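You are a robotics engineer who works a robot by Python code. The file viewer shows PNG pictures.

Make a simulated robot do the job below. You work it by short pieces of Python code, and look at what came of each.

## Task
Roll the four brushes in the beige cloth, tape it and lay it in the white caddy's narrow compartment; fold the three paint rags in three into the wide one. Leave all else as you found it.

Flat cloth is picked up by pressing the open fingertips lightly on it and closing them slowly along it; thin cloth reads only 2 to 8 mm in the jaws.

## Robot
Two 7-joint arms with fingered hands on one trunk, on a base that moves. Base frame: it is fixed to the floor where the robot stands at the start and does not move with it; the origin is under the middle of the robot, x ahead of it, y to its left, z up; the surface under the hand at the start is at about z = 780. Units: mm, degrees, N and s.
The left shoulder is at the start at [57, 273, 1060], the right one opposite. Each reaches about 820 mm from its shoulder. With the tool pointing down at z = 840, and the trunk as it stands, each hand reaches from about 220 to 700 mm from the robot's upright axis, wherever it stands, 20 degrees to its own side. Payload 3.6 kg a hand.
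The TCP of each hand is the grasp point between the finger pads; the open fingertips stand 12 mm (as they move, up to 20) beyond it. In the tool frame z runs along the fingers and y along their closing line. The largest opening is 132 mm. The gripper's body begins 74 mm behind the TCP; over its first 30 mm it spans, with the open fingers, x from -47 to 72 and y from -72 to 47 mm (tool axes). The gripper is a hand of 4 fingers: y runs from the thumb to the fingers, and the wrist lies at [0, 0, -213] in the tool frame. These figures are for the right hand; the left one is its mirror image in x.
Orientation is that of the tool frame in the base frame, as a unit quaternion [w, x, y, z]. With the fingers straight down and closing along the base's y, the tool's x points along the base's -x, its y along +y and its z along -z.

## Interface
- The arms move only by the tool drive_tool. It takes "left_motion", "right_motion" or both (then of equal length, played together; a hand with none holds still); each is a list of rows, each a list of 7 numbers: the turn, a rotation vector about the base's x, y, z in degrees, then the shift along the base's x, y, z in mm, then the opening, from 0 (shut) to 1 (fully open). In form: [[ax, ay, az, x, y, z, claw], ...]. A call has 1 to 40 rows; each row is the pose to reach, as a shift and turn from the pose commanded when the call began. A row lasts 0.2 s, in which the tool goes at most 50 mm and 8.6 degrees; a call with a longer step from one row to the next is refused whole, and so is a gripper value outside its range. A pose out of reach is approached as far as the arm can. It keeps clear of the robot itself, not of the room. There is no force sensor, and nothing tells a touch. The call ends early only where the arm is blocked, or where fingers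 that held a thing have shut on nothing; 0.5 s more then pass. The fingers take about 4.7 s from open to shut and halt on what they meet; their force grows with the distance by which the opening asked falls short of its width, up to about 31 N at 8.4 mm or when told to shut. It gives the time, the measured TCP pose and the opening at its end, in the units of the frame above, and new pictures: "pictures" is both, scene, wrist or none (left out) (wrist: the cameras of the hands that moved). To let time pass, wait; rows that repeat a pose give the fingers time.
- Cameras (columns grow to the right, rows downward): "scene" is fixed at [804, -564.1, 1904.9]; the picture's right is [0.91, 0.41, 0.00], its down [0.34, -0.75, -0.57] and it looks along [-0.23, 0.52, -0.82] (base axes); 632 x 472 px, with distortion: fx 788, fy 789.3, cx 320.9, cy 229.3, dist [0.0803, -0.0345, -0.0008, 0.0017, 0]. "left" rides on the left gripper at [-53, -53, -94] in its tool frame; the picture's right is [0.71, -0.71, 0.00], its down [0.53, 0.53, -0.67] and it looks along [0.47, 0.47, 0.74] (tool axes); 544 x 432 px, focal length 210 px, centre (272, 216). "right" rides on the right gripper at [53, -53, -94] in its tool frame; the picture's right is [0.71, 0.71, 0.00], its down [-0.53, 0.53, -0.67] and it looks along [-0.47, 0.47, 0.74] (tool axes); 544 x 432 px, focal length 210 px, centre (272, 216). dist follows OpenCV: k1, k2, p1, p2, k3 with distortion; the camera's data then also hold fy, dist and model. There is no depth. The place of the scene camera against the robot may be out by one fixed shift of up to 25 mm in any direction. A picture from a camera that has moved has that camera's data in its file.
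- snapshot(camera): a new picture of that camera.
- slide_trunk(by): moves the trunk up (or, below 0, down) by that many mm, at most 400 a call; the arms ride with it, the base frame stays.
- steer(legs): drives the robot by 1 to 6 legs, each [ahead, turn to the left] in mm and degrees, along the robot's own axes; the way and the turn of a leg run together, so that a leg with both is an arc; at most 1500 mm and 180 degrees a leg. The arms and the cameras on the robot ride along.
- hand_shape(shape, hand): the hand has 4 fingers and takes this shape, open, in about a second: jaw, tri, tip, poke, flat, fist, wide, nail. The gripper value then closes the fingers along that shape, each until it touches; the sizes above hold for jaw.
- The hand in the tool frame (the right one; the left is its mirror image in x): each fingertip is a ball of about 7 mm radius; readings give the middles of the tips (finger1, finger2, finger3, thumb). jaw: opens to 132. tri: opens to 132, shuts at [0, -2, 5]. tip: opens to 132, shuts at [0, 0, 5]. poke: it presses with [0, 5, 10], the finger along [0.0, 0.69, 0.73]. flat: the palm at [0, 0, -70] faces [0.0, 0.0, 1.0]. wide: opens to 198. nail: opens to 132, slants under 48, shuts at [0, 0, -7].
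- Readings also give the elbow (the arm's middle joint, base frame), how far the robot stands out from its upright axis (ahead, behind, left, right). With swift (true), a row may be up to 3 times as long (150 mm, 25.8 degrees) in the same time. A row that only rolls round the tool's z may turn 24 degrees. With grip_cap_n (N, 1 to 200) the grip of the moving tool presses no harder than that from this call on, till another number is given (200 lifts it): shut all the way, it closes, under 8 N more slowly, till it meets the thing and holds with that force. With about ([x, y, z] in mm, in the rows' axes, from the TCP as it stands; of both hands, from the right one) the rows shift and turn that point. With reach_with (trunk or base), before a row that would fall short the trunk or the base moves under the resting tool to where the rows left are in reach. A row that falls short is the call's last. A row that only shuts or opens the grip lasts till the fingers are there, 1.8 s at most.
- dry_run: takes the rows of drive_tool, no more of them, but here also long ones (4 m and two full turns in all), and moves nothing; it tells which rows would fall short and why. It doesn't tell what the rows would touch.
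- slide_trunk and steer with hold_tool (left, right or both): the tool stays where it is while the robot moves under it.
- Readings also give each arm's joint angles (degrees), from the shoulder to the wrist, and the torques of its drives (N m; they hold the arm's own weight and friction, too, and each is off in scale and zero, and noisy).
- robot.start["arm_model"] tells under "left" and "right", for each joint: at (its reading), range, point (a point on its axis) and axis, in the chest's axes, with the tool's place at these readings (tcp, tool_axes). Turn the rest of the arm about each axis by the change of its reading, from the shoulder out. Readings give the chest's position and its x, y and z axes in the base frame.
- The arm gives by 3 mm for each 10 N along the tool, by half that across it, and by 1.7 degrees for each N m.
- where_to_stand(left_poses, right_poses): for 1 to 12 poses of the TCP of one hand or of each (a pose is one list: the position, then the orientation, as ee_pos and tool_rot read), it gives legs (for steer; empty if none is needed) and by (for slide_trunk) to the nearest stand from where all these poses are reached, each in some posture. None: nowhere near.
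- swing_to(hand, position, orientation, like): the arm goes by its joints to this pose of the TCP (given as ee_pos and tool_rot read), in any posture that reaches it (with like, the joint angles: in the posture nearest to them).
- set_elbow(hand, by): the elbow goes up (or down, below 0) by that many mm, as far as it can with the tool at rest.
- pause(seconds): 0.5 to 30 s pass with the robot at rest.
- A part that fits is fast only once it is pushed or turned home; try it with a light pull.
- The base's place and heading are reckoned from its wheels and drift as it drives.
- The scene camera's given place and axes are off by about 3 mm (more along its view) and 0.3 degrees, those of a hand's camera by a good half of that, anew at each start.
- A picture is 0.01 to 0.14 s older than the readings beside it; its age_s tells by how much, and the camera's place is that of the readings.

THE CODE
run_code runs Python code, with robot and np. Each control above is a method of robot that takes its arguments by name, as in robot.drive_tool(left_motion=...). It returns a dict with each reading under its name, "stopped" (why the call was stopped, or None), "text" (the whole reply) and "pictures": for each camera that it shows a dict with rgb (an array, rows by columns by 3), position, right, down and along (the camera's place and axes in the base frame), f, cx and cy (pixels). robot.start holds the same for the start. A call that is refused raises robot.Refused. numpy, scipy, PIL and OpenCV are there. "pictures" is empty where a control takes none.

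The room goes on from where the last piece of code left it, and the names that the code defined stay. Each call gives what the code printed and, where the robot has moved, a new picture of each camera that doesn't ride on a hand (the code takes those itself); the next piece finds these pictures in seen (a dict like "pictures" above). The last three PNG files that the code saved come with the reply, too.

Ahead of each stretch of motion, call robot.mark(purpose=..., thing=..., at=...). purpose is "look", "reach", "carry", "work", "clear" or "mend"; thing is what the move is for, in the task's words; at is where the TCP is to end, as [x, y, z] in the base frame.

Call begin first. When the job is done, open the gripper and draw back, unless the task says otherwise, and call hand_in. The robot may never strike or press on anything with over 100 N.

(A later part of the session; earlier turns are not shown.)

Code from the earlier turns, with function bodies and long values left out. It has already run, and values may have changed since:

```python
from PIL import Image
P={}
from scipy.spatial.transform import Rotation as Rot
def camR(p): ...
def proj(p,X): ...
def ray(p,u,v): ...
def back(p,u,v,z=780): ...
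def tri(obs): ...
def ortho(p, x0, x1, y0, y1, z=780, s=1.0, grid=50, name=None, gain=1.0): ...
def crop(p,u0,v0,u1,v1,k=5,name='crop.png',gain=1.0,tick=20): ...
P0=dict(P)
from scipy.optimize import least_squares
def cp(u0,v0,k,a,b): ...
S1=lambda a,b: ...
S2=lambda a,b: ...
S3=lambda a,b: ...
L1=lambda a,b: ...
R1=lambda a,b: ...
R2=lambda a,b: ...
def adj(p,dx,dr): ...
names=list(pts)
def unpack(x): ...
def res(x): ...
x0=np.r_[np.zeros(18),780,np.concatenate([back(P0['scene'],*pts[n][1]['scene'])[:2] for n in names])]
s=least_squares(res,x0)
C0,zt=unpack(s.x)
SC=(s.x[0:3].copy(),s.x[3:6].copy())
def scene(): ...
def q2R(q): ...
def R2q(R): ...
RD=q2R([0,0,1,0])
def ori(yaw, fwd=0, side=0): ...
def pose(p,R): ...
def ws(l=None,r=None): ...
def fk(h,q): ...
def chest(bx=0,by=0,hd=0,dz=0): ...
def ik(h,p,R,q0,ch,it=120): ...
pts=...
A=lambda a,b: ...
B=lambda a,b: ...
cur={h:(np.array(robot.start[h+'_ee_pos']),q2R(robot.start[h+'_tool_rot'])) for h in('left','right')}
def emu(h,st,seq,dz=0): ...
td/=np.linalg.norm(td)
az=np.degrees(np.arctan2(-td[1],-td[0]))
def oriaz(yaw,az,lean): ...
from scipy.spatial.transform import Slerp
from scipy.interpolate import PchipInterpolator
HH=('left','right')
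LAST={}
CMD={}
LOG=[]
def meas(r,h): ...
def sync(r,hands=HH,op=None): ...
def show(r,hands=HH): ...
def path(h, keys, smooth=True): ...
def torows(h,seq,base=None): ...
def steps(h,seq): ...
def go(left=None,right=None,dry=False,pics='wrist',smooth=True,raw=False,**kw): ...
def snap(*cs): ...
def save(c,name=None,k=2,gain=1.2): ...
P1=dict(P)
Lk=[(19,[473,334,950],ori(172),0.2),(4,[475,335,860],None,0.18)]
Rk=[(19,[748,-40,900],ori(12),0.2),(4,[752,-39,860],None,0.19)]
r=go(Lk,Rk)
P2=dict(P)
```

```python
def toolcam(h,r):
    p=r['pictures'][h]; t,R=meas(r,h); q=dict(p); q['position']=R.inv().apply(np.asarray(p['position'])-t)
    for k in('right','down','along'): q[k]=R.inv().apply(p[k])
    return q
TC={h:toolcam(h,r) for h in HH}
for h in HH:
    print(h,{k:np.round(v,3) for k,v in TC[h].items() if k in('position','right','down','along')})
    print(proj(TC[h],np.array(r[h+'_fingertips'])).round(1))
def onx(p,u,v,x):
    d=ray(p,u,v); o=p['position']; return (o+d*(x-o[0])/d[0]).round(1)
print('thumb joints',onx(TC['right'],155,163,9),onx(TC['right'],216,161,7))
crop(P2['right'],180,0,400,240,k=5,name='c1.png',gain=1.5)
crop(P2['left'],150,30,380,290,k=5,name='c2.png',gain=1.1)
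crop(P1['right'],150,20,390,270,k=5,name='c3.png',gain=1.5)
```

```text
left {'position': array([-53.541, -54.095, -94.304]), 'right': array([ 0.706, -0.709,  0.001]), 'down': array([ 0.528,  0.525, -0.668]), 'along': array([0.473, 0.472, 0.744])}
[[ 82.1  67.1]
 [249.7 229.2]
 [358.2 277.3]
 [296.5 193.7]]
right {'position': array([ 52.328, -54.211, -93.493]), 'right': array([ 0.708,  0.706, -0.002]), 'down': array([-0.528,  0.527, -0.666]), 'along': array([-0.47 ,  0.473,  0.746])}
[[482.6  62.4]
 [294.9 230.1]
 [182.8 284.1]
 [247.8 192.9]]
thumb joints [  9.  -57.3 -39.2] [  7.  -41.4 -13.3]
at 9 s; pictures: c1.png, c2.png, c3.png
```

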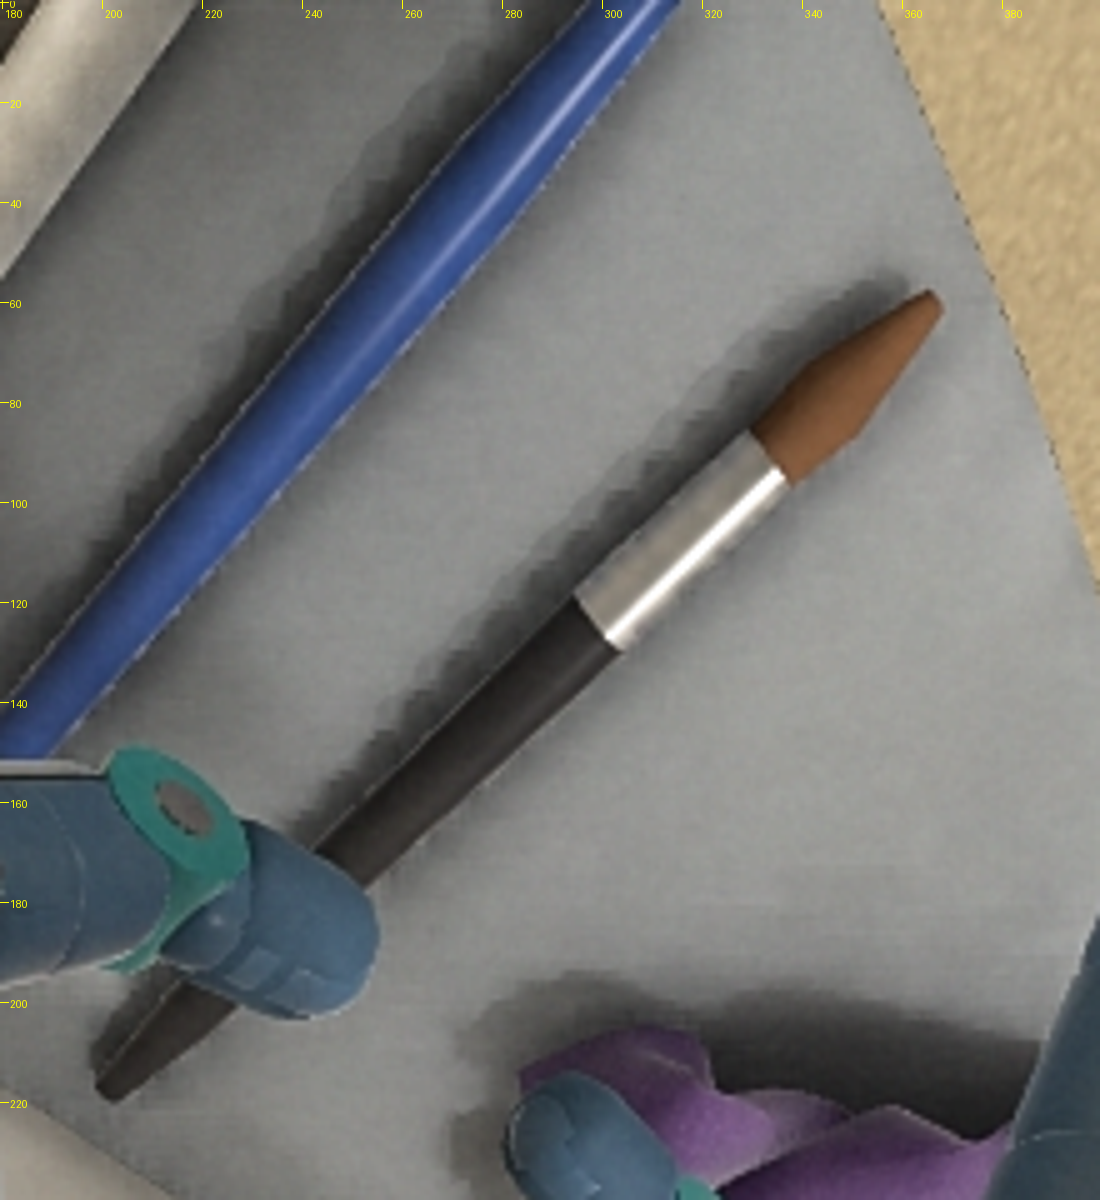

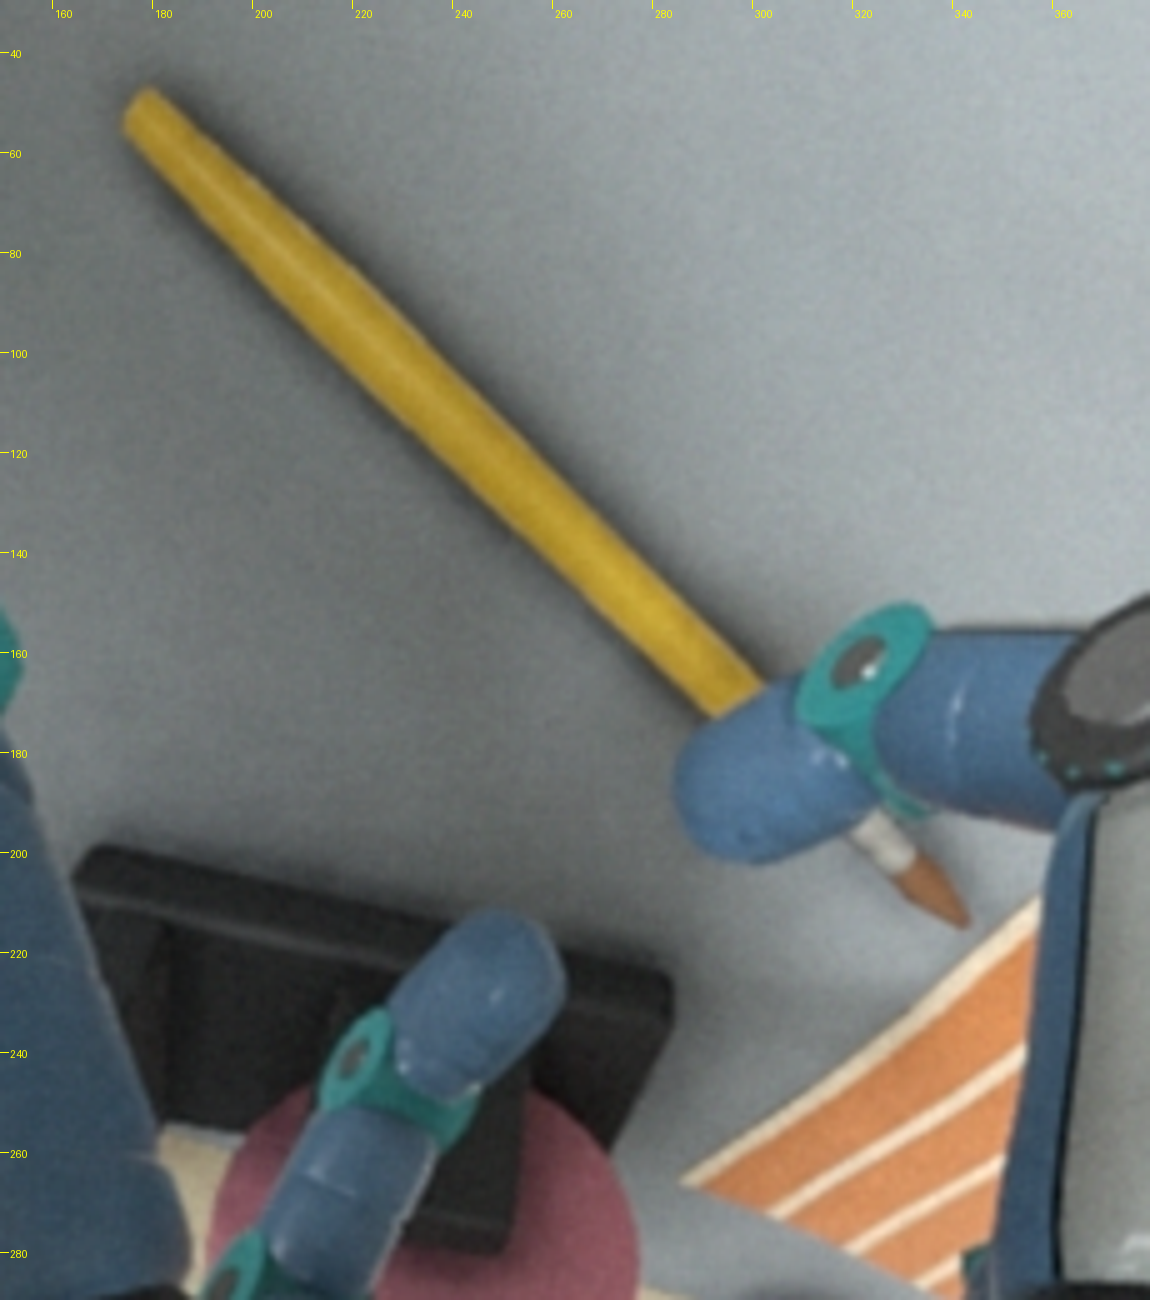

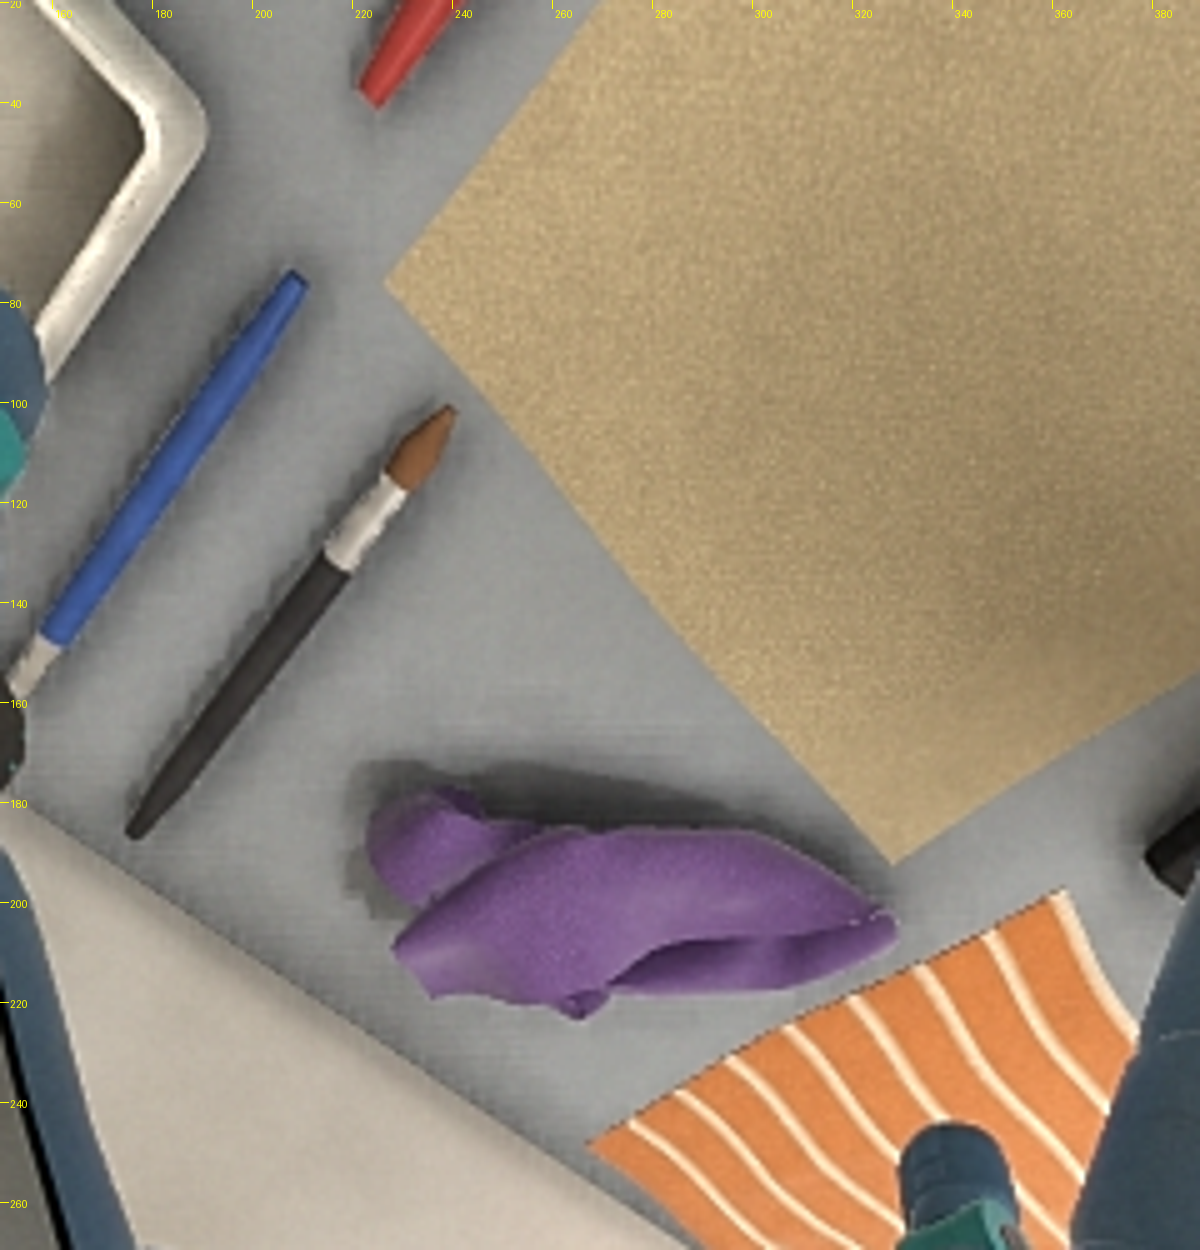

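```python
Ra=lambda a,b:cp(180,0,5,a,b); La=lambda a,b:cp(150,30,5,a,b); Rb=lambda a,b:cp(150,20,5,a,b); F=lambda a,b:cp(0,0,2,a,b)
OBS={n:[h,dict(o)] for n,(h,o) in pts.items()}
def add(n,view,uv,h=None):
    if n not in OBS: OBS[n]=[h,{}]
    OBS[n][1][view]=uv
add('blk_tip','right2',Ra(937,298)); add('blk_tip','right1',Rb(452,407))
add('blk_end','right2',Ra(106,1092),6); add('blk_end','right1',Rb(131,835)); add('blk_end','scene',S3(1277,202))
add('blk_fer','right2',Ra(598,622),6); add('blk_fer','right1',Rb(337,563)); add('blk_fer','scene',S3(922,131)); add('blk_fer','right',R1(370,930))
add('blue_end','right1',Rb(297,278)); add('red_end','right1',Rb(369,100)); add('b_fr','right1',Rb(384,284)); add('b_fl','right1',Rb(893,866)); add('o_nr','right1',Rb(1062,887))
add('o_nr','left2',La(678,1183)); add('o_nr','right2',F(997,481)); add('yel_end','left2',La(136,106)); add('yel_tip','left2',La(968,925)); add('yel_tip','right2',F(1014,561))
add('yel_end','left1',F(538,269)); add('yel_tip','left1',F(410,17)); add('tcorner','left1',F(501,349)); add('b_nl','left1',F(770,81)); add('tcorner','right1',F(1037,423))
add('o_nl','left2',F(978,179),1); add('o_nl','left1',F(291,159)); add('o_nl','scene',(414.5,113.5))
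add('o_fr','right1',Rb(585,1143),1); add('o_fr','scene',(516,251.5))
VIEWS={'scene':(P0['scene'],'scene',0),'left':(P0['left'],'left',0),'right':(P0['right'],'right',0),'left1':(P1['left'],'left',1),'right1':(P1['right'],'right',1),'left2':(P2['left'],'left',1),'right2':(P2['right'],'right',1)}
def mount(p,d,rv):
    M=camR(p); return adj(p,np.asarray(d)@M,np.asarray(rv)@M)
def planar(p,c,dx,dy,dth):
    R=Rot.from_euler('z',dth,degrees=True); c=np.r_[c,0]; pos=R.apply(np.asarray(p['position'])-c)+c+[dx,dy,0]
    return adj(p,pos-np.asarray(p['position']),[0,0,dth])
names=list(OBS); vn=list(VIEWS)
def unpack2(x):
    C={}
    for i,v in enumerate(vn):
        p,c,ep=VIEWS[v]; e=x[22+6*i:28+6*i]
        if c=='scene': q=adj(p,x[0:3],x[3:6])
        else:
            o=6 if c=='left' else 12; q=adj(mount(p,x[o:o+3],x[o+3:o+6]),e[:3],e[3:])
        if ep==0: q=planar(q,[0,0],*x[19:22])
        C[v]=q
    return C
N0=22+6*len(vn)
def res2(x):
    C=unpack2(x); r=[]
    for i,n in enumerate(names):
        X=np.array([x[N0+2*i],x[N0+1+2*i],x[18]+OBS[n][0]])
        for c,uv in OBS[n][1].items(): r+=list((proj(C[c],X)-uv)/0.6)
    r+=list(x[0:3]/15)+list(x[3:6]/0.25)+list(x[6:9]/1.5)+list(x[9:12]/0.25)+list(x[12:15]/1.5)+list(x[15:18]/0.25)+[(x[18]-780)/5]+list(x[19:22]/[5,5,0.5])
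    r+=list((x[22:N0].reshape(-1,6)/[1.5,1.5,1.5,.2,.2,.2]).ravel())
    return np.array(r)
x0=np.r_[np.zeros(18),780,np.zeros(N0-19),np.concatenate([back(C0['scene'],*OBS[n][1]['scene'])[:2] for n in names])]
s=least_squares(res2,x0,loss='soft_l1'); np.set_printoptions(suppress=True,linewidth=200)
print(s.x[:22].round(2)); print(s.x[22:N0].reshape(-1,6).round(2)); print(np.abs(res2(s.x)).max())
C=unpack2(s.x); ZT=s.x[18]; W={n:s.x[N0+2*i:N0+2+2*i] for i,n in enumerate(names)}
for n in W: print(n,W[n].round(1))
SCAM={k:v for k,v in C['scene'].items() if k!='rgb'}
MT={'left':(s.x[6:9].copy(),s.x[9:12].copy()),'right':(s.x[12:15].copy(),s.x[15:18].copy())}
for n,v in(('blk_tip','right2'),('blk_end','right2'),('yel_end','left2'),('yel_tip','left2')):
    print(n,back(VIEWS[v][0],*OBS[n][1][v],ZT+OBS[n][0]).round(1))
print('black d',np.linalg.norm(back(C['right2'],*Ra(573,597),ZT+6)-back(C['right2'],*Ra(624,650),ZT+6)))
```

```text
Traceback (most recent call last):
  File "code13", line 3, in <module>
    OBS={n:[h,dict(o)] for n,(h,o) in pts.items()}
                                      ^^^^^^^^^
AttributeError: 'numpy.ndarray' object has no attribute 'items'. Did you mean: 'item'?
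at 9 s; pictures: none, as the robot has not moved
```

```python
OBS={
 'yel_end':[5,{'scene':S1(398,183),'left':L1(630,668),'right':R2(365,375)}],
 'yel_tip':[5,{'scene':S1(1108,517),'left':L1(132,106)}],
 'yel_fer':[5,{'scene':S1(890,410),'left':L1(308,308)}],
 'tcorner':[0,{'scene':(300.3,87.7),'left':L1(607,886),'right':R2(695,432)}],
 'b_nl':[1,{'scene':S1(55,882),'left':L1(1075,72)}],
 'b_fl':[1,{'scene':S2(115,235),'right':R1(848,1049)}],
 'b_fr':[1,{'scene':S3(739,178),'right':R1(375,768)}],
 'red_tip':[6,{'scene':S3(172,106),'right':R1(688,92)}],
 'red_end':[6,{'scene':S3(653,214),'right':R1(342,686)}],
 'blue_end':[5,{'scene':S3(765,220),'right':R1(317,777)}],
 'blue_tip':[5,{'scene':S3(1270,341),'right':R1(140,1062)}],
 'blk_tip':[6,{'scene':S3(780,105),'right':R1(437,830)}],
 'g_fl':[1,{'scene':S3(661,339),'right':R1(203,638)}],
 'o_nr':[1,{'scene':S1(980,910),'right':R1(994,1048)}],
}
def add(n,view,uv,h=None):
    if n not in OBS: OBS[n]=[h,{}]
    OBS[n][1][view]=uv
add('blk_tip','right2',Ra(937,298)); add('blk_tip','right1',Rb(452,407))
add('blk_end','right2',Ra(106,1092),6); add('blk_end','right1',Rb(131,835)); add('blk_end','scene',S3(1277,202))
add('blk_fer','right2',Ra(598,622),6); add('blk_fer','right1',Rb(337,563)); add('blk_fer','scene',S3(922,131)); add('blk_fer','right',R1(370,930))
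add('blue_end','right1',Rb(297,278)); add('red_end','right1',Rb(369,100)); add('b_fr','right1',Rb(384,284)); add('b_fl','right1',Rb(893,866)); add('o_nr','right1',Rb(1062,887))
add('o_nr','left2',La(678,1183)); add('o_nr','right2',F(997,481)); add('yel_end','left2',La(136,106)); add('yel_tip','left2',La(968,925)); add('yel_tip','right2',F(1014,561))
add('yel_end','left1',F(538,269)); add('yel_tip','left1',F(410,17)); add('tcorner','left1',F(501,349)); add('b_nl','left1',F(770,81)); add('tcorner','right1',F(1037,423))
add('o_nl','left2',F(978,179),1); add('o_nl','left1',F(291,159)); add('o_nl','scene',(414.5,113.5))
add('o_fr','right1',Rb(585,1143),1); add('o_fr','scene',(516,251.5))
VIEWS={'scene':(P0['scene'],'scene',0),'left':(P0['left'],'left',0),'right':(P0['right'],'right',0),'left1':(P1['left'],'left',1),'right1':(P1['right'],'right',1),'left2':(P2['left'],'left',1),'right2':(P2['right'],'right',1)}
def mount(p,d,rv):
    M=camR(p); return adj(p,np.asarray(d)@M,np.asarray(rv)@M)
def planar(p,c,dx,dy,dth):
    R=Rot.from_euler('z',dth,degrees=True); c=np.r_[c,0]; pos=R.apply(np.asarray(p['position'])-c)+c+[dx,dy,0]
    return adj(p,pos-np.asarray(p['position']),[0,0,dth])
names=list(OBS); vn=list(VIEWS)
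def unpack2(x):
    C={}
    for i,v in enumerate(vn):
        p,c,ep=VIEWS[v]; e=x[22+6*i:28+6*i]
        if c=='scene': q=adj(p,x[0:3],x[3:6])
        else:
            o=6 if c=='left' else 12; q=adj(mount(p,x[o:o+3],x[o+3:o+6]),e[:3],e[3:])
        if ep==0: q=planar(q,[0,0],*x[19:22])
        C[v]=q
    return C
N0=22+6*len(vn)
def res2(x):
    C=unpack2(x); r=[]
    for i,n in enumerate(names):
        X=np.array([x[N0+2*i],x[N0+1+2*i],x[18]+OBS[n][0]])
        for c,uv in OBS[n][1].items(): r+=list((proj(C[c],X)-uv)/0.6)
    r+=list(x[0:3]/15)+list(x[3:6]/0.25)+list(x[6:9]/1.5)+list(x[9:12]/0.25)+list(x[12:15]/1.5)+list(x[15:18]/0.25)+[(x[18]-780)/5]+list(x[19:22]/[5,5,0.5])
    r+=list((x[22:N0].reshape(-1,6)/[1.5,1.5,1.5,.2,.2,.2]).ravel())
    return np.array(r)
x0=np.r_[np.zeros(18),780,np.zeros(N0-19),np.concatenate([back(C0['scene'],*OBS[n][1]['scene'])[:2] for n in names])]
s=least_squares(res2,x0,loss='soft_l1',max_nfev=25); np.set_printoptions(suppress=True,linewidth=200)
print(s.x[:22].round(2)); print(s.x[22:N0].reshape(-1,6).round(2)); print(np.abs(res2(s.x)).max())
C=unpack2(s.x); ZT=s.x[18]; W={n:s.x[N0+2*i:N0+2+2*i] for i,n in enumerate(names)}
for n in W: print(n,W[n].round(1))
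SCAM={k:v for k,v in C['scene'].items() if k!='rgb'}
MT={'left':(s.x[6:9].copy(),s.x[9:12].copy()),'right':(s.x[12:15].copy(),s.x[15:18].copy())}
for n,v in(('blk_tip','right2'),('blk_end','right2'),('yel_end','left2'),('yel_tip','left2')):
    print(n,back(VIEWS[v][0],*OBS[n][1][v],ZT+OBS[n][0]).round(1))
print('black d',np.linalg.norm(back(C['right2'],*Ra(573,597),ZT+6)-back(C['right2'],*Ra(624,650),ZT+6)))
```

```text
[ 11.09  -6.56   2.38  -0.03  -0.38  -0.53  -0.71   0.5    1.07  -0.04   0.11   0.07   1.36   1.06   2.12  -0.4   -0.05   0.19 784.69   0.28   1.5   -0.04]
[[-0.   -0.   -0.    0.   -0.    0.  ]
 [-0.8  -0.   -0.35 -0.02  0.06  0.07]
 [-0.02  0.4  -0.53  0.    0.01 -0.15]
 [-0.82  0.13  0.75  0.02  0.1   0.02]
 [-0.19  0.53  0.35  0.14 -0.02 -0.02]
 [-2.24 -0.63 -0.75  0.09 -0.29 -0.09]
 [ 0.27  1.09 -0.08  0.03 -0.03  0.04]]
5.394093369435353
yel_end [386.6 350.8]
yel_tip [574.3 323.5]
yel_fer [519.7 332.2]
tcorner [337.7 434.2]
b_nl [399.5 136.5]
b_fl [637.5 163.5]
b_fr [665.8 -84.5]
red_tip [ 455.2 -147.1]
red_end [ 642.5 -113.2]
blue_end [681.8 -98.2]
blue_tip [869.6 -66.6]
blk_tip [669.6 -52.7]
g_fl [ 663.8 -155.6]
o_nr [588.1 211.4]
blk_end [856.6 -13.5]
blk_fer [724.1 -41.2]
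o_nl [568.4 460.9]
o_fr [831.4 231.7]
blk_tip [668.6 -57.4 790.7]
blk_end [855.6 -18.1 790.7]
yel_end [387.2 351.9 789.7]
yel_tip [576.2 324.8 789.7]
black d 11.3685982431891
at 9 s; pictures: none, as the robot has not moved
```

```python
def rep(x):
    C=unpack2(x)
    for i,n in enumerate(names):
        X=np.array([x[N0+2*i],x[N0+1+2*i],x[18]+OBS[n][0]])
        print(n,{c:(proj(C[c],X)-uv).round(1).tolist() for c,uv in OBS[n][1].items() if np.abs(proj(C[c],X)-uv).max()>0.7})
s=least_squares(res2,s.x,loss='soft_l1',x_scale='jac',max_nfev=30); print(s.x[:22].round(2),s.status); rep(s.x)
crop(P0['scene'],400,80,570,270,k=6,name='c1.png',gain=1.3)
```

```text
[ 21.25  -7.84   3.52  -0.05  -0.07  -0.35  -0.37   0.6    0.71  -0.04   0.09   0.09  -0.41   1.08   1.53  -0.36  -0.03   0.18 784.01   0.07   2.04  -0.16] 2
yel_end {}
yel_tip {'left1': [-2.2, -3.5]}
yel_fer {}
tcorner {}
b_nl {}
b_fl {}
b_fr {}
red_tip {}
red_end {}
blue_end {}
blue_tip {}
blk_tip {}
g_fl {}
o_nr {}
blk_end {}
blk_fer {'right1': [0.3, -0.7], 'right': [0.7, -1.0]}
o_nl {'left1': [1.1, 0.1]}
o_fr {}
at 9 s; pictures: c1.png
```

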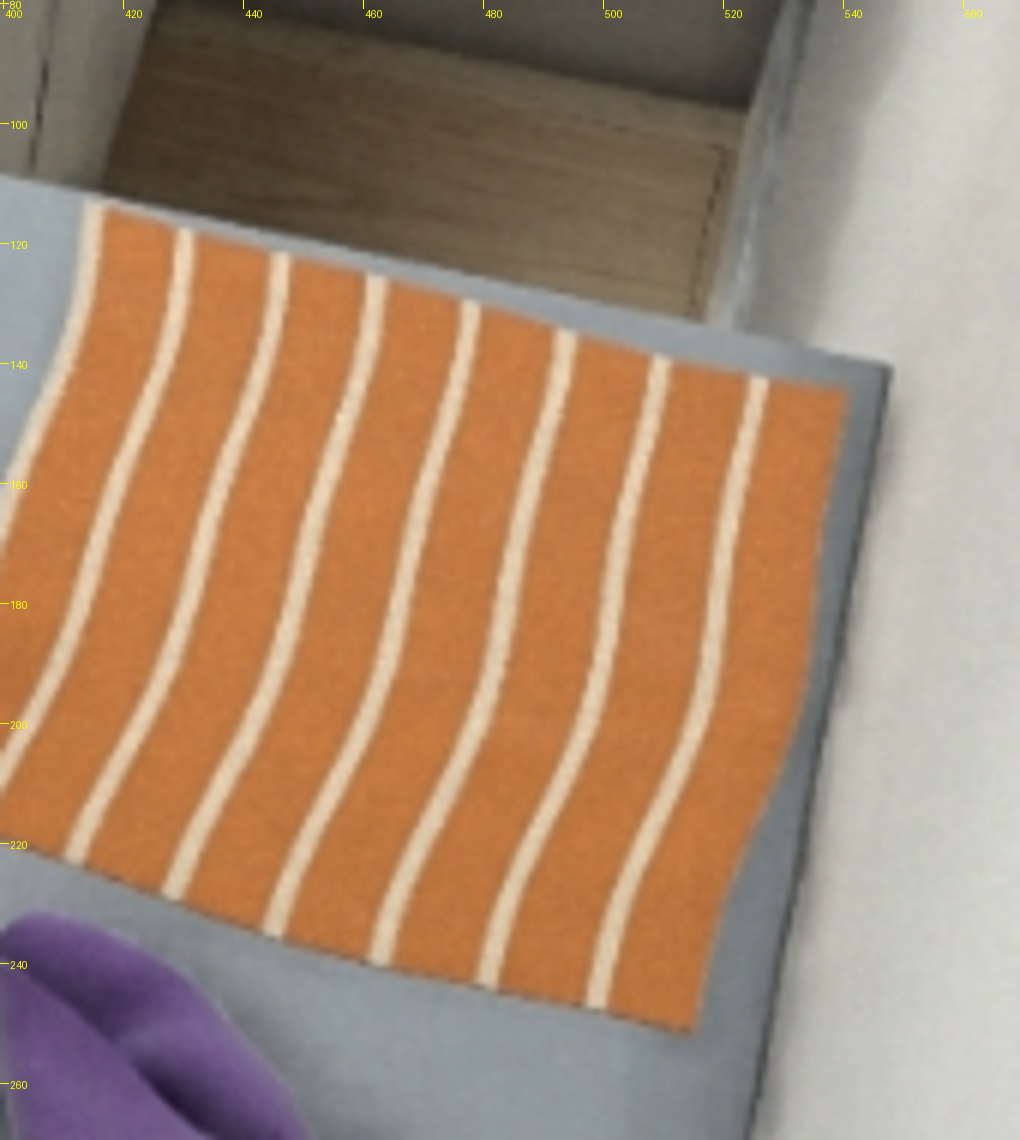

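```python
C=unpack2(s.x); ZT=float(s.x[18]); W={n:s.x[N0+2*i:N0+2+2*i] for i,n in enumerate(names)}
SCAM={k:v for k,v in C['scene'].items() if k!='rgb'}
MT={'left':(s.x[6:9].copy(),s.x[9:12].copy()),'right':(s.x[12:15].copy(),s.x[15:18].copy())}
def fix(c,p):
    if c=='scene': q=dict(SCAM); q['rgb']=p['rgb']; return q
    return mount(p,*MT[c])
def snap(*cs):
    for c in cs or ('scene','left','right'): P[c]=fix(c,robot.snapshot(camera=c)['pictures'][c])
    return dict(P)
for n in W: print(n,W[n].round(1),end='; ')
B={}
for n,v,c in(('blk_tip','right2','right'),('blk_end','right2','right'),('yel_end','left2','left'),('yel_tip','left2','left')):
    B[n]=back(fix(c,VIEWS[v][0]),*OBS[n][1][v],ZT+OBS[n][0]); print(n,B[n].round(1))
gy=B['yel_end']+0.49*(B['yel_tip']-B['yel_end']); gb=B['blk_end']+0.5*(B['blk_tip']-B['blk_end']); print(gy,gb)
robot.mark(purpose='reach',thing='yellow and black brush',at=[gb[0],gb[1],785])
r=go([(3,[gy[0],gy[1],812],ori(162),None),(4,[gy[0],gy[1],785],None,None)],[(3,[gb[0],gb[1],812],ori(22),None),(4,[gb[0],gb[1],785],None,None)])
snap(); save('left'); save('right')
```

```text
yel_end [387.  350.4]; yel_tip [575.4 323. ]; yel_fer [520.6 331.5]; tcorner [338.1 434.4]; b_nl [399.8 135.7]; b_fl [638.9 162.2]; b_fr [667.4 -86.4]; red_tip [ 456.  -149.1]; red_end [ 644.1 -115.2]; blue_end [ 683.5 -100.2]; blue_tip [871.7 -68.7]; blk_tip [671.2 -54.5]; g_fl [ 665.5 -157.7]; o_nr [589.3 210.4]; blk_end [858.8 -15.3]; blk_fer [725.9 -43. ]; o_nl [569.5 460.8]; o_fr [833.2 229.9]; blk_tip [670.3 -54.9 790. ]
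blk_end [858.4 -15.6 790. ]
yel_end [387.7 351.  789. ]
yel_tip [577.5 323.6 789. ]
[480.73059631 337.5420361  789.0072516 ] [764.36294105 -35.23549243 790.0072516 ]
t 11.3 stopped None
left pos [479.  337.7 786.4] d [-1.7  0.2  1.4] rot err [-0.1  0.1  0.1] w 22.6 q [ 115.   65. -124.  118.  -78.   52.  124.] tq [11.84, 1.0, 3.96, -0.72, 0.13, 0.06, 0.2]
   tips [[-92.6, -0.4, -6.0], [0.1, 18.0, -6.9], [93.0, -0.6, -6.3], [0.2, -18.2, -6.5]]
right pos [763.  -35.5 786.8] d [-1.4 -0.3  1.8] rot err [ 0.1  0.2 -0.1] w 24.2 q [ 92.  22. -83.  36.  98. -83. -71.] tq [20.19, 5.55, 1.76, -0.73, -0.01, 0.07, -0.05]
   tips [[95.3, 0.5, -8.9], [-0.5, 18.0, -7.0], [-96.2, 0.1, -9.7], [0.0, -18.8, -6.6]]
at 11 s; pictures: scene, left.png, right.png
```

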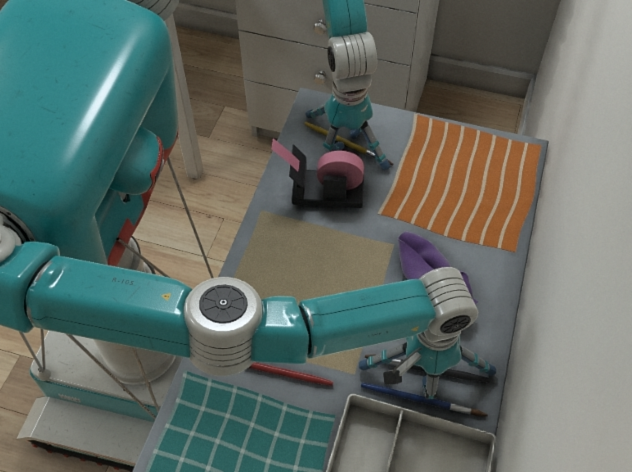

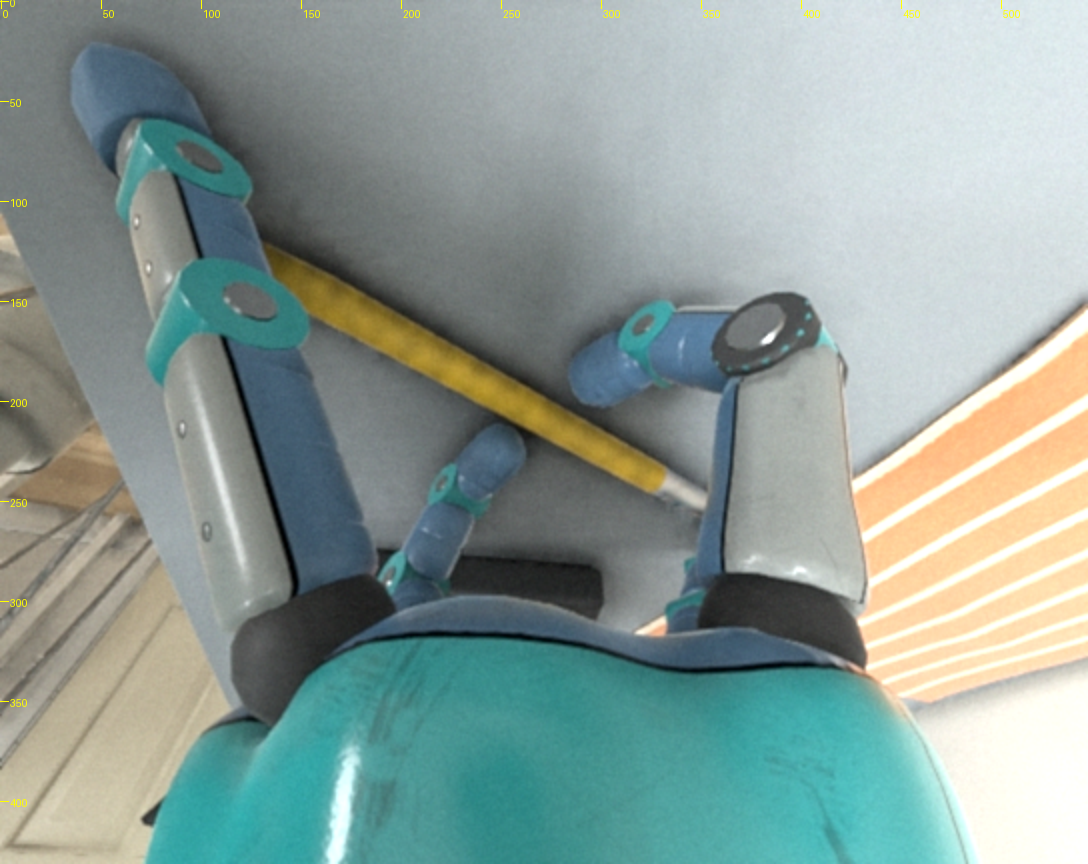

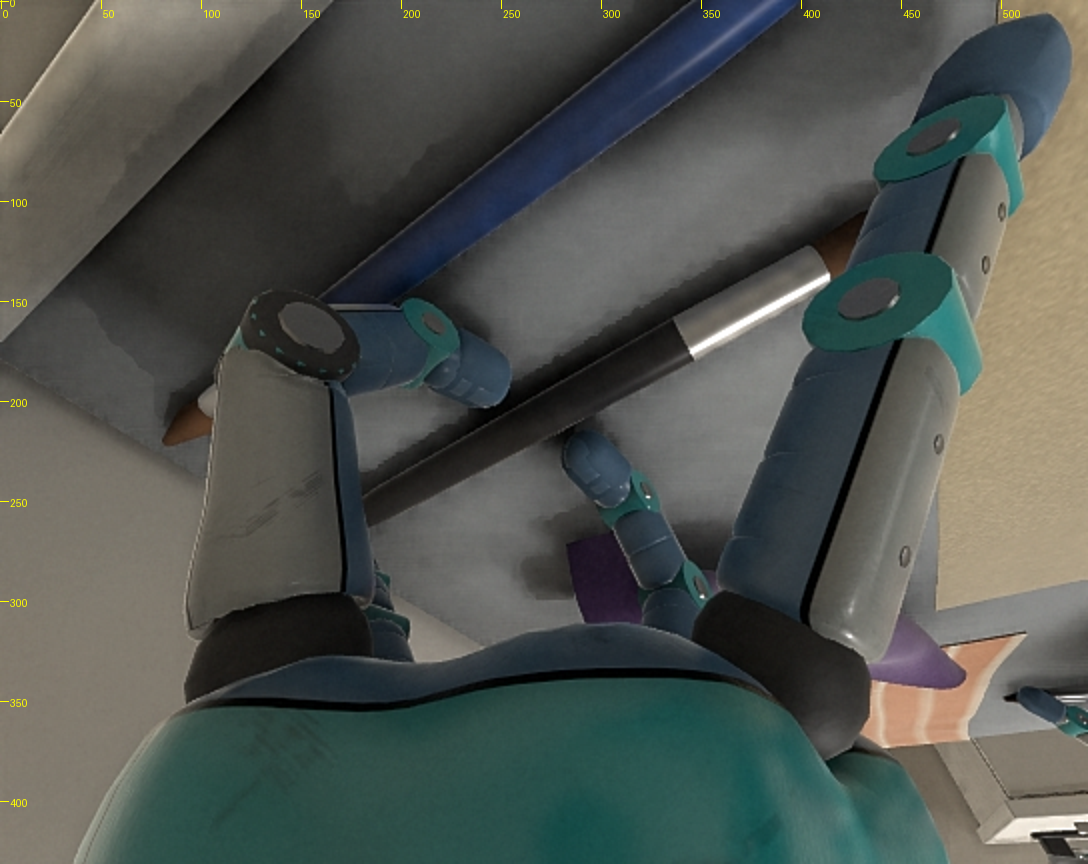

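```python
dz=np.array([0,0,-4.])
r=go([(2,CMD['left'][0]+dz,None,None)],[(2,CMD['right'][0]+dz,None,None)])
snap(); 
a=crop(P['left'],200,130,380,290,k=4,name=None); b=crop(P['right'],180,130,360,290,k=4,name=None,gain=1.6)
def side(ims,name='c1.png'):
    I=Image.new('RGB',(sum(i.width for i in ims),max(i.height for i in ims))); x=0
    for i in ims: I.paste(i,(x,0)); x+=i.width
    I.save(name)
side([a,b])
```

```text
t 12.2 stopped None
left pos [480.  337.3 783.3] d [-0.7 -0.2  2.3] rot err [-0.1  0.   0.1] w 23.0 q [ 114.   65. -124.  117.  -78.   51.  125.] tq [11.12, 1.25, 3.67, -1.34, 0.13, 0.07, 0.13]
   tips [[-92.6, -0.4, -6.0], [0.1, 18.0, -6.9], [94.2, -0.4, -8.6], [0.2, -18.2, -6.5]]
right pos [763.1 -35.3 782.4] d [-1.3 -0.1  1.4] rot err [ 0.1  0.2 -0.2] w 24.2 q [ 92.  22. -83.  35.  98. -83. -72.] tq [20.66, 6.49, 1.93, -0.17, -0.02, -0.03, 0.08]
   tips [[95.3, 0.5, -8.9], [-0.5, 18.0, -7.0], [-96.2, 0.1, -9.7], [0.0, -18.8, -6.6]]
at 12 s; pictures: scene, c1.png
```

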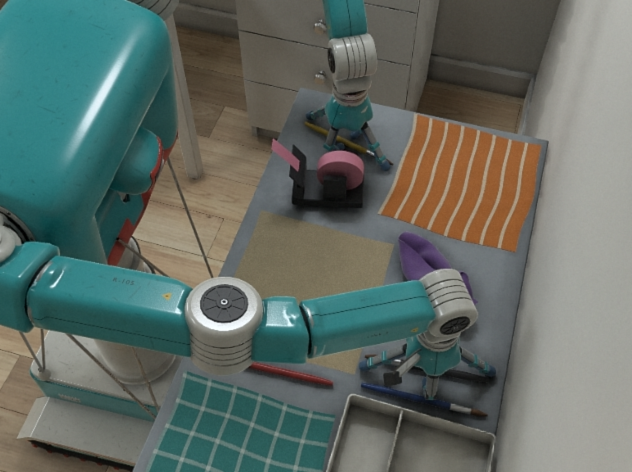

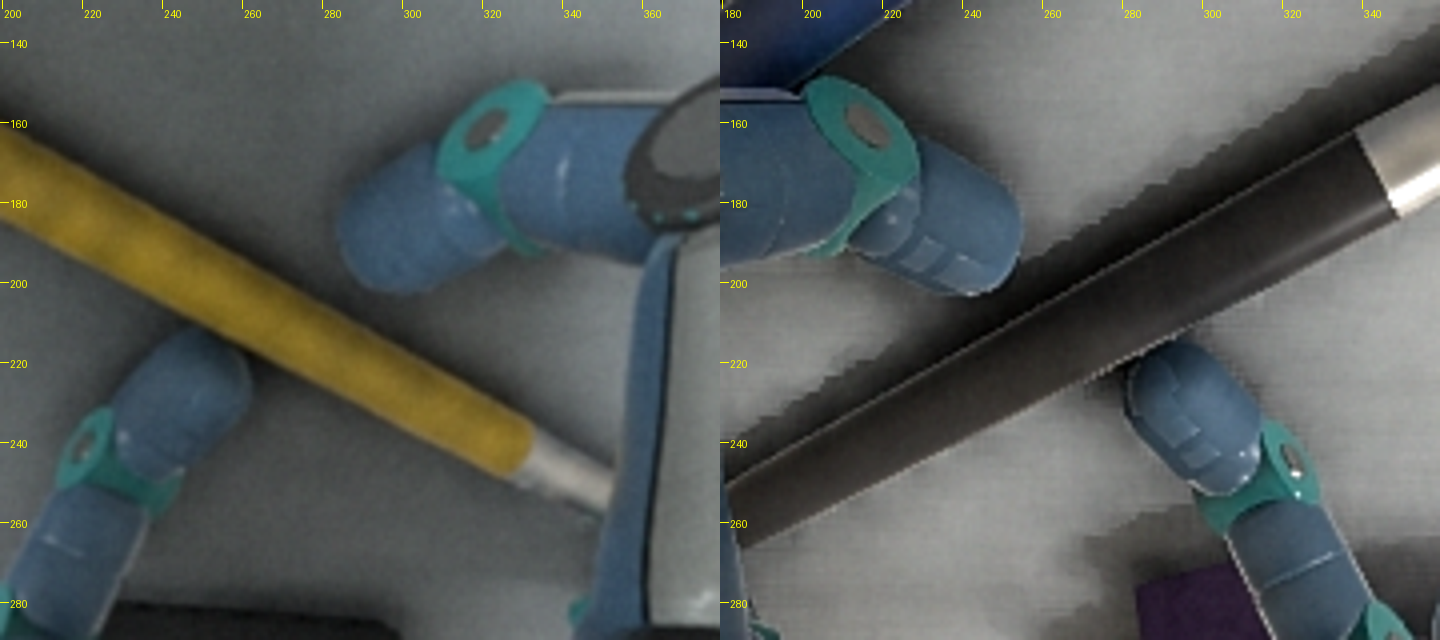

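```python
robot.mark(purpose='reach',thing='yellow and black brush',at=[764,-35,781])
r=go([(1,None,None,None),(1,None,None,0.0)],[(1,CMD['right'][0]+[0,0,-1.5],None,None),(1,None,None,0.0)],grip_cap_n=5,pics=None)
robot.mark(purpose='carry',thing='yellow and black brush',at=[764,-35,840])
r=go([(3,CMD['left'][0]+[0,0,24],None,None),(2,CMD['left'][0]+[0,0,60],None,None)],[(3,CMD['right'][0]+[0,0,24],None,None),(2,CMD['right'][0]+[0,0,60],None,None)])
snap(); save('left'); save('right')
```

```text
t 13.9 stopped None
left pos [479.6 337.6 784. ] d [-1.1  0.1  3. ] rot err [-0.1  0.1  0.1] w 6.6 q [ 114.   65. -124.  117.  -78.   51.  124.] tq [11.06, 1.22, 3.67, -1.26, 0.1, -0.02, 0.13]
   tips [[-91.3, -0.4, -3.8], [-0.1, 8.9, -7.9], [91.7, -0.1, -5.8], [0.1, -10.1, -7.3]]
right pos [763.1 -35.5 782.7] d [-1.3 -0.3  3.2] rot err [ 0.1  0.1 -0.1] w 7.4 q [ 92.  22. -83.  35.  98. -82. -72.] tq [19.76, 5.8, 1.74, -0.04, 0.03, -0.09, 0.01]
   tips [[89.8, 0.0, -3.7], [-0.1, 10.7, -6.6], [-91.8, 0.1, -5.2], [1.0, -10.1, -6.5]]
t 15.5 stopped None
left pos [479.5 336.9 842.7] d [-1.2 -0.6  1.7] rot err [-0.1  0.1  0.1] w 6.6 q [ 122.   69. -122.  118.  -71.   58.  120.] tq [10.62, -0.18, 4.12, -1.69, 0.09, 0.04, 0.17]
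   tips [[-86.4, 0.2, -2.4], [-0.1, 8.9, -7.9], [87.7, 0.7, -2.0], [0.1, -10.1, -7.3]]
right pos [763.9 -35.5 840.8] d [-0.5 -0.3  1.3] rot err [ 0.1  0.2 -0.2] w 7.0 q [ 98.  24. -85.  37. 102. -87. -71.] tq [20.96, 6.7, 2.37, -0.82, 0.04, -0.05, 0.02]
   tips [[85.6, 1.0, -0.9], [-0.1, 10.7, -6.6], [-87.6, 0.2, -1.8], [1.0, -10.1, -6.5]]
at 15 s; pictures: scene, left.png, right.png
```

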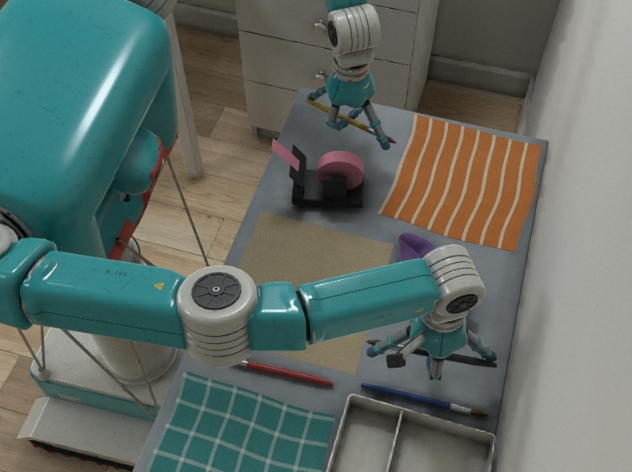

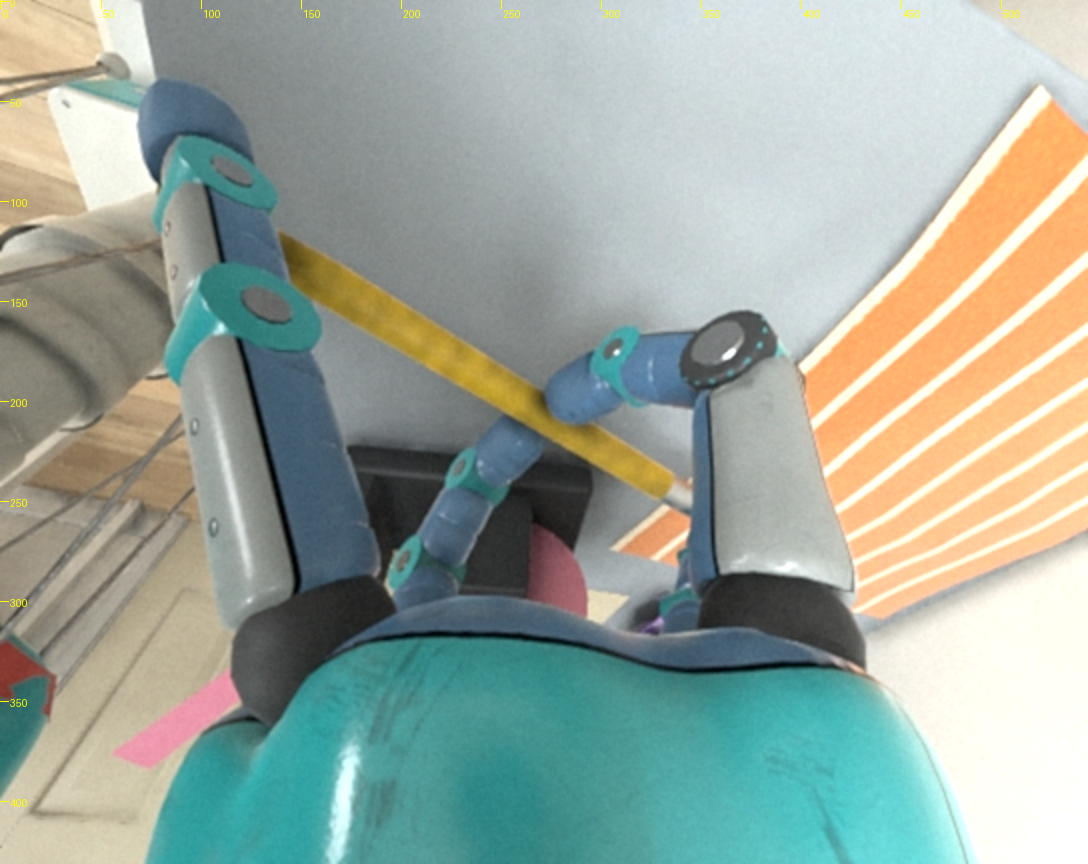

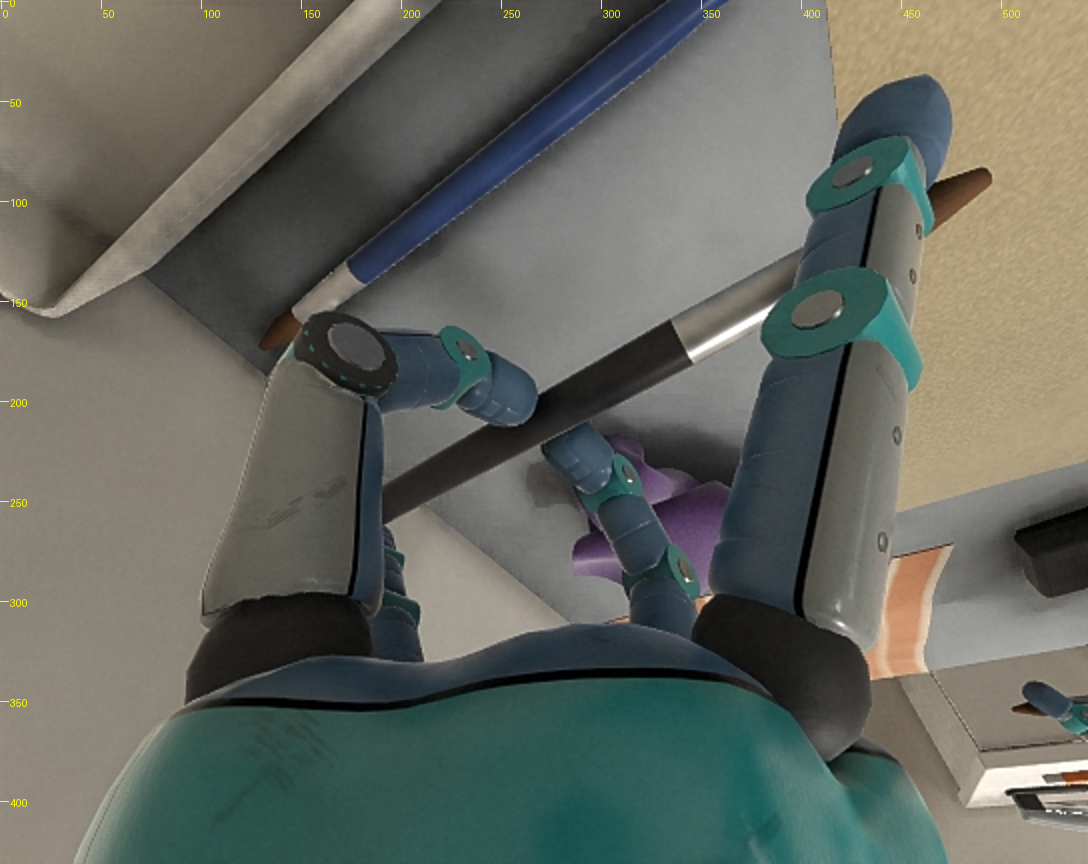

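```python
P3=dict(P)
TC={h:fix(h,dict(TC[h])) for h in HH}
def onz(p,u,v,z): return back(p,u,v,z).round(1)
for h,pp in(('right',[F(990,176),F(682,342),F(385,505)]),('left',[F(285,250),F(667,485)])):
    X=[onz(TC[h],*a,-6.5) for a in pp]; d=X[0]-X[-1]; print(h,X,np.degrees(np.arctan(d[1]/d[0])))
print('open thumb',onx(TC['right'],*F(252,308),9),onx(TC['right'],*F(266,196),7),'nail shut',onx(TC['right'],*F(355,350),9),onx(TC['right'],*F(467,349),7))
ortho(P['right'],620,920,-220,80,z=ZT,s=3,name='c1.png',gain=1.6,grid=25)
ortho(P['right'],620,920,-220,80,z=ZT+40,s=3,name='c2.png',gain=1.6,grid=25)
ortho(fix('scene',P0['scene']),620,920,-220,80,z=ZT+40,s=3,name='c3.png',gain=1.3,grid=25)
```

```text
right [array([95.7, 15.2, -6.5]), array([38.1,  4.8, -6.5]), array([-64. , -12.4,  -6.5])] 9.805232598518499
left [array([-69.3,   4.4,  -6.5]), array([45.6, -9.4, -6.5])] -6.848672288293521
open thumb [  9.  -62.1 -44.4] [  7.  -72.7 -16.9] nail shut [  9. -50. -40.] [  7.  -32.1 -16.3]
at 15 s; pictures: c1.png, c2.png, c3.png
```

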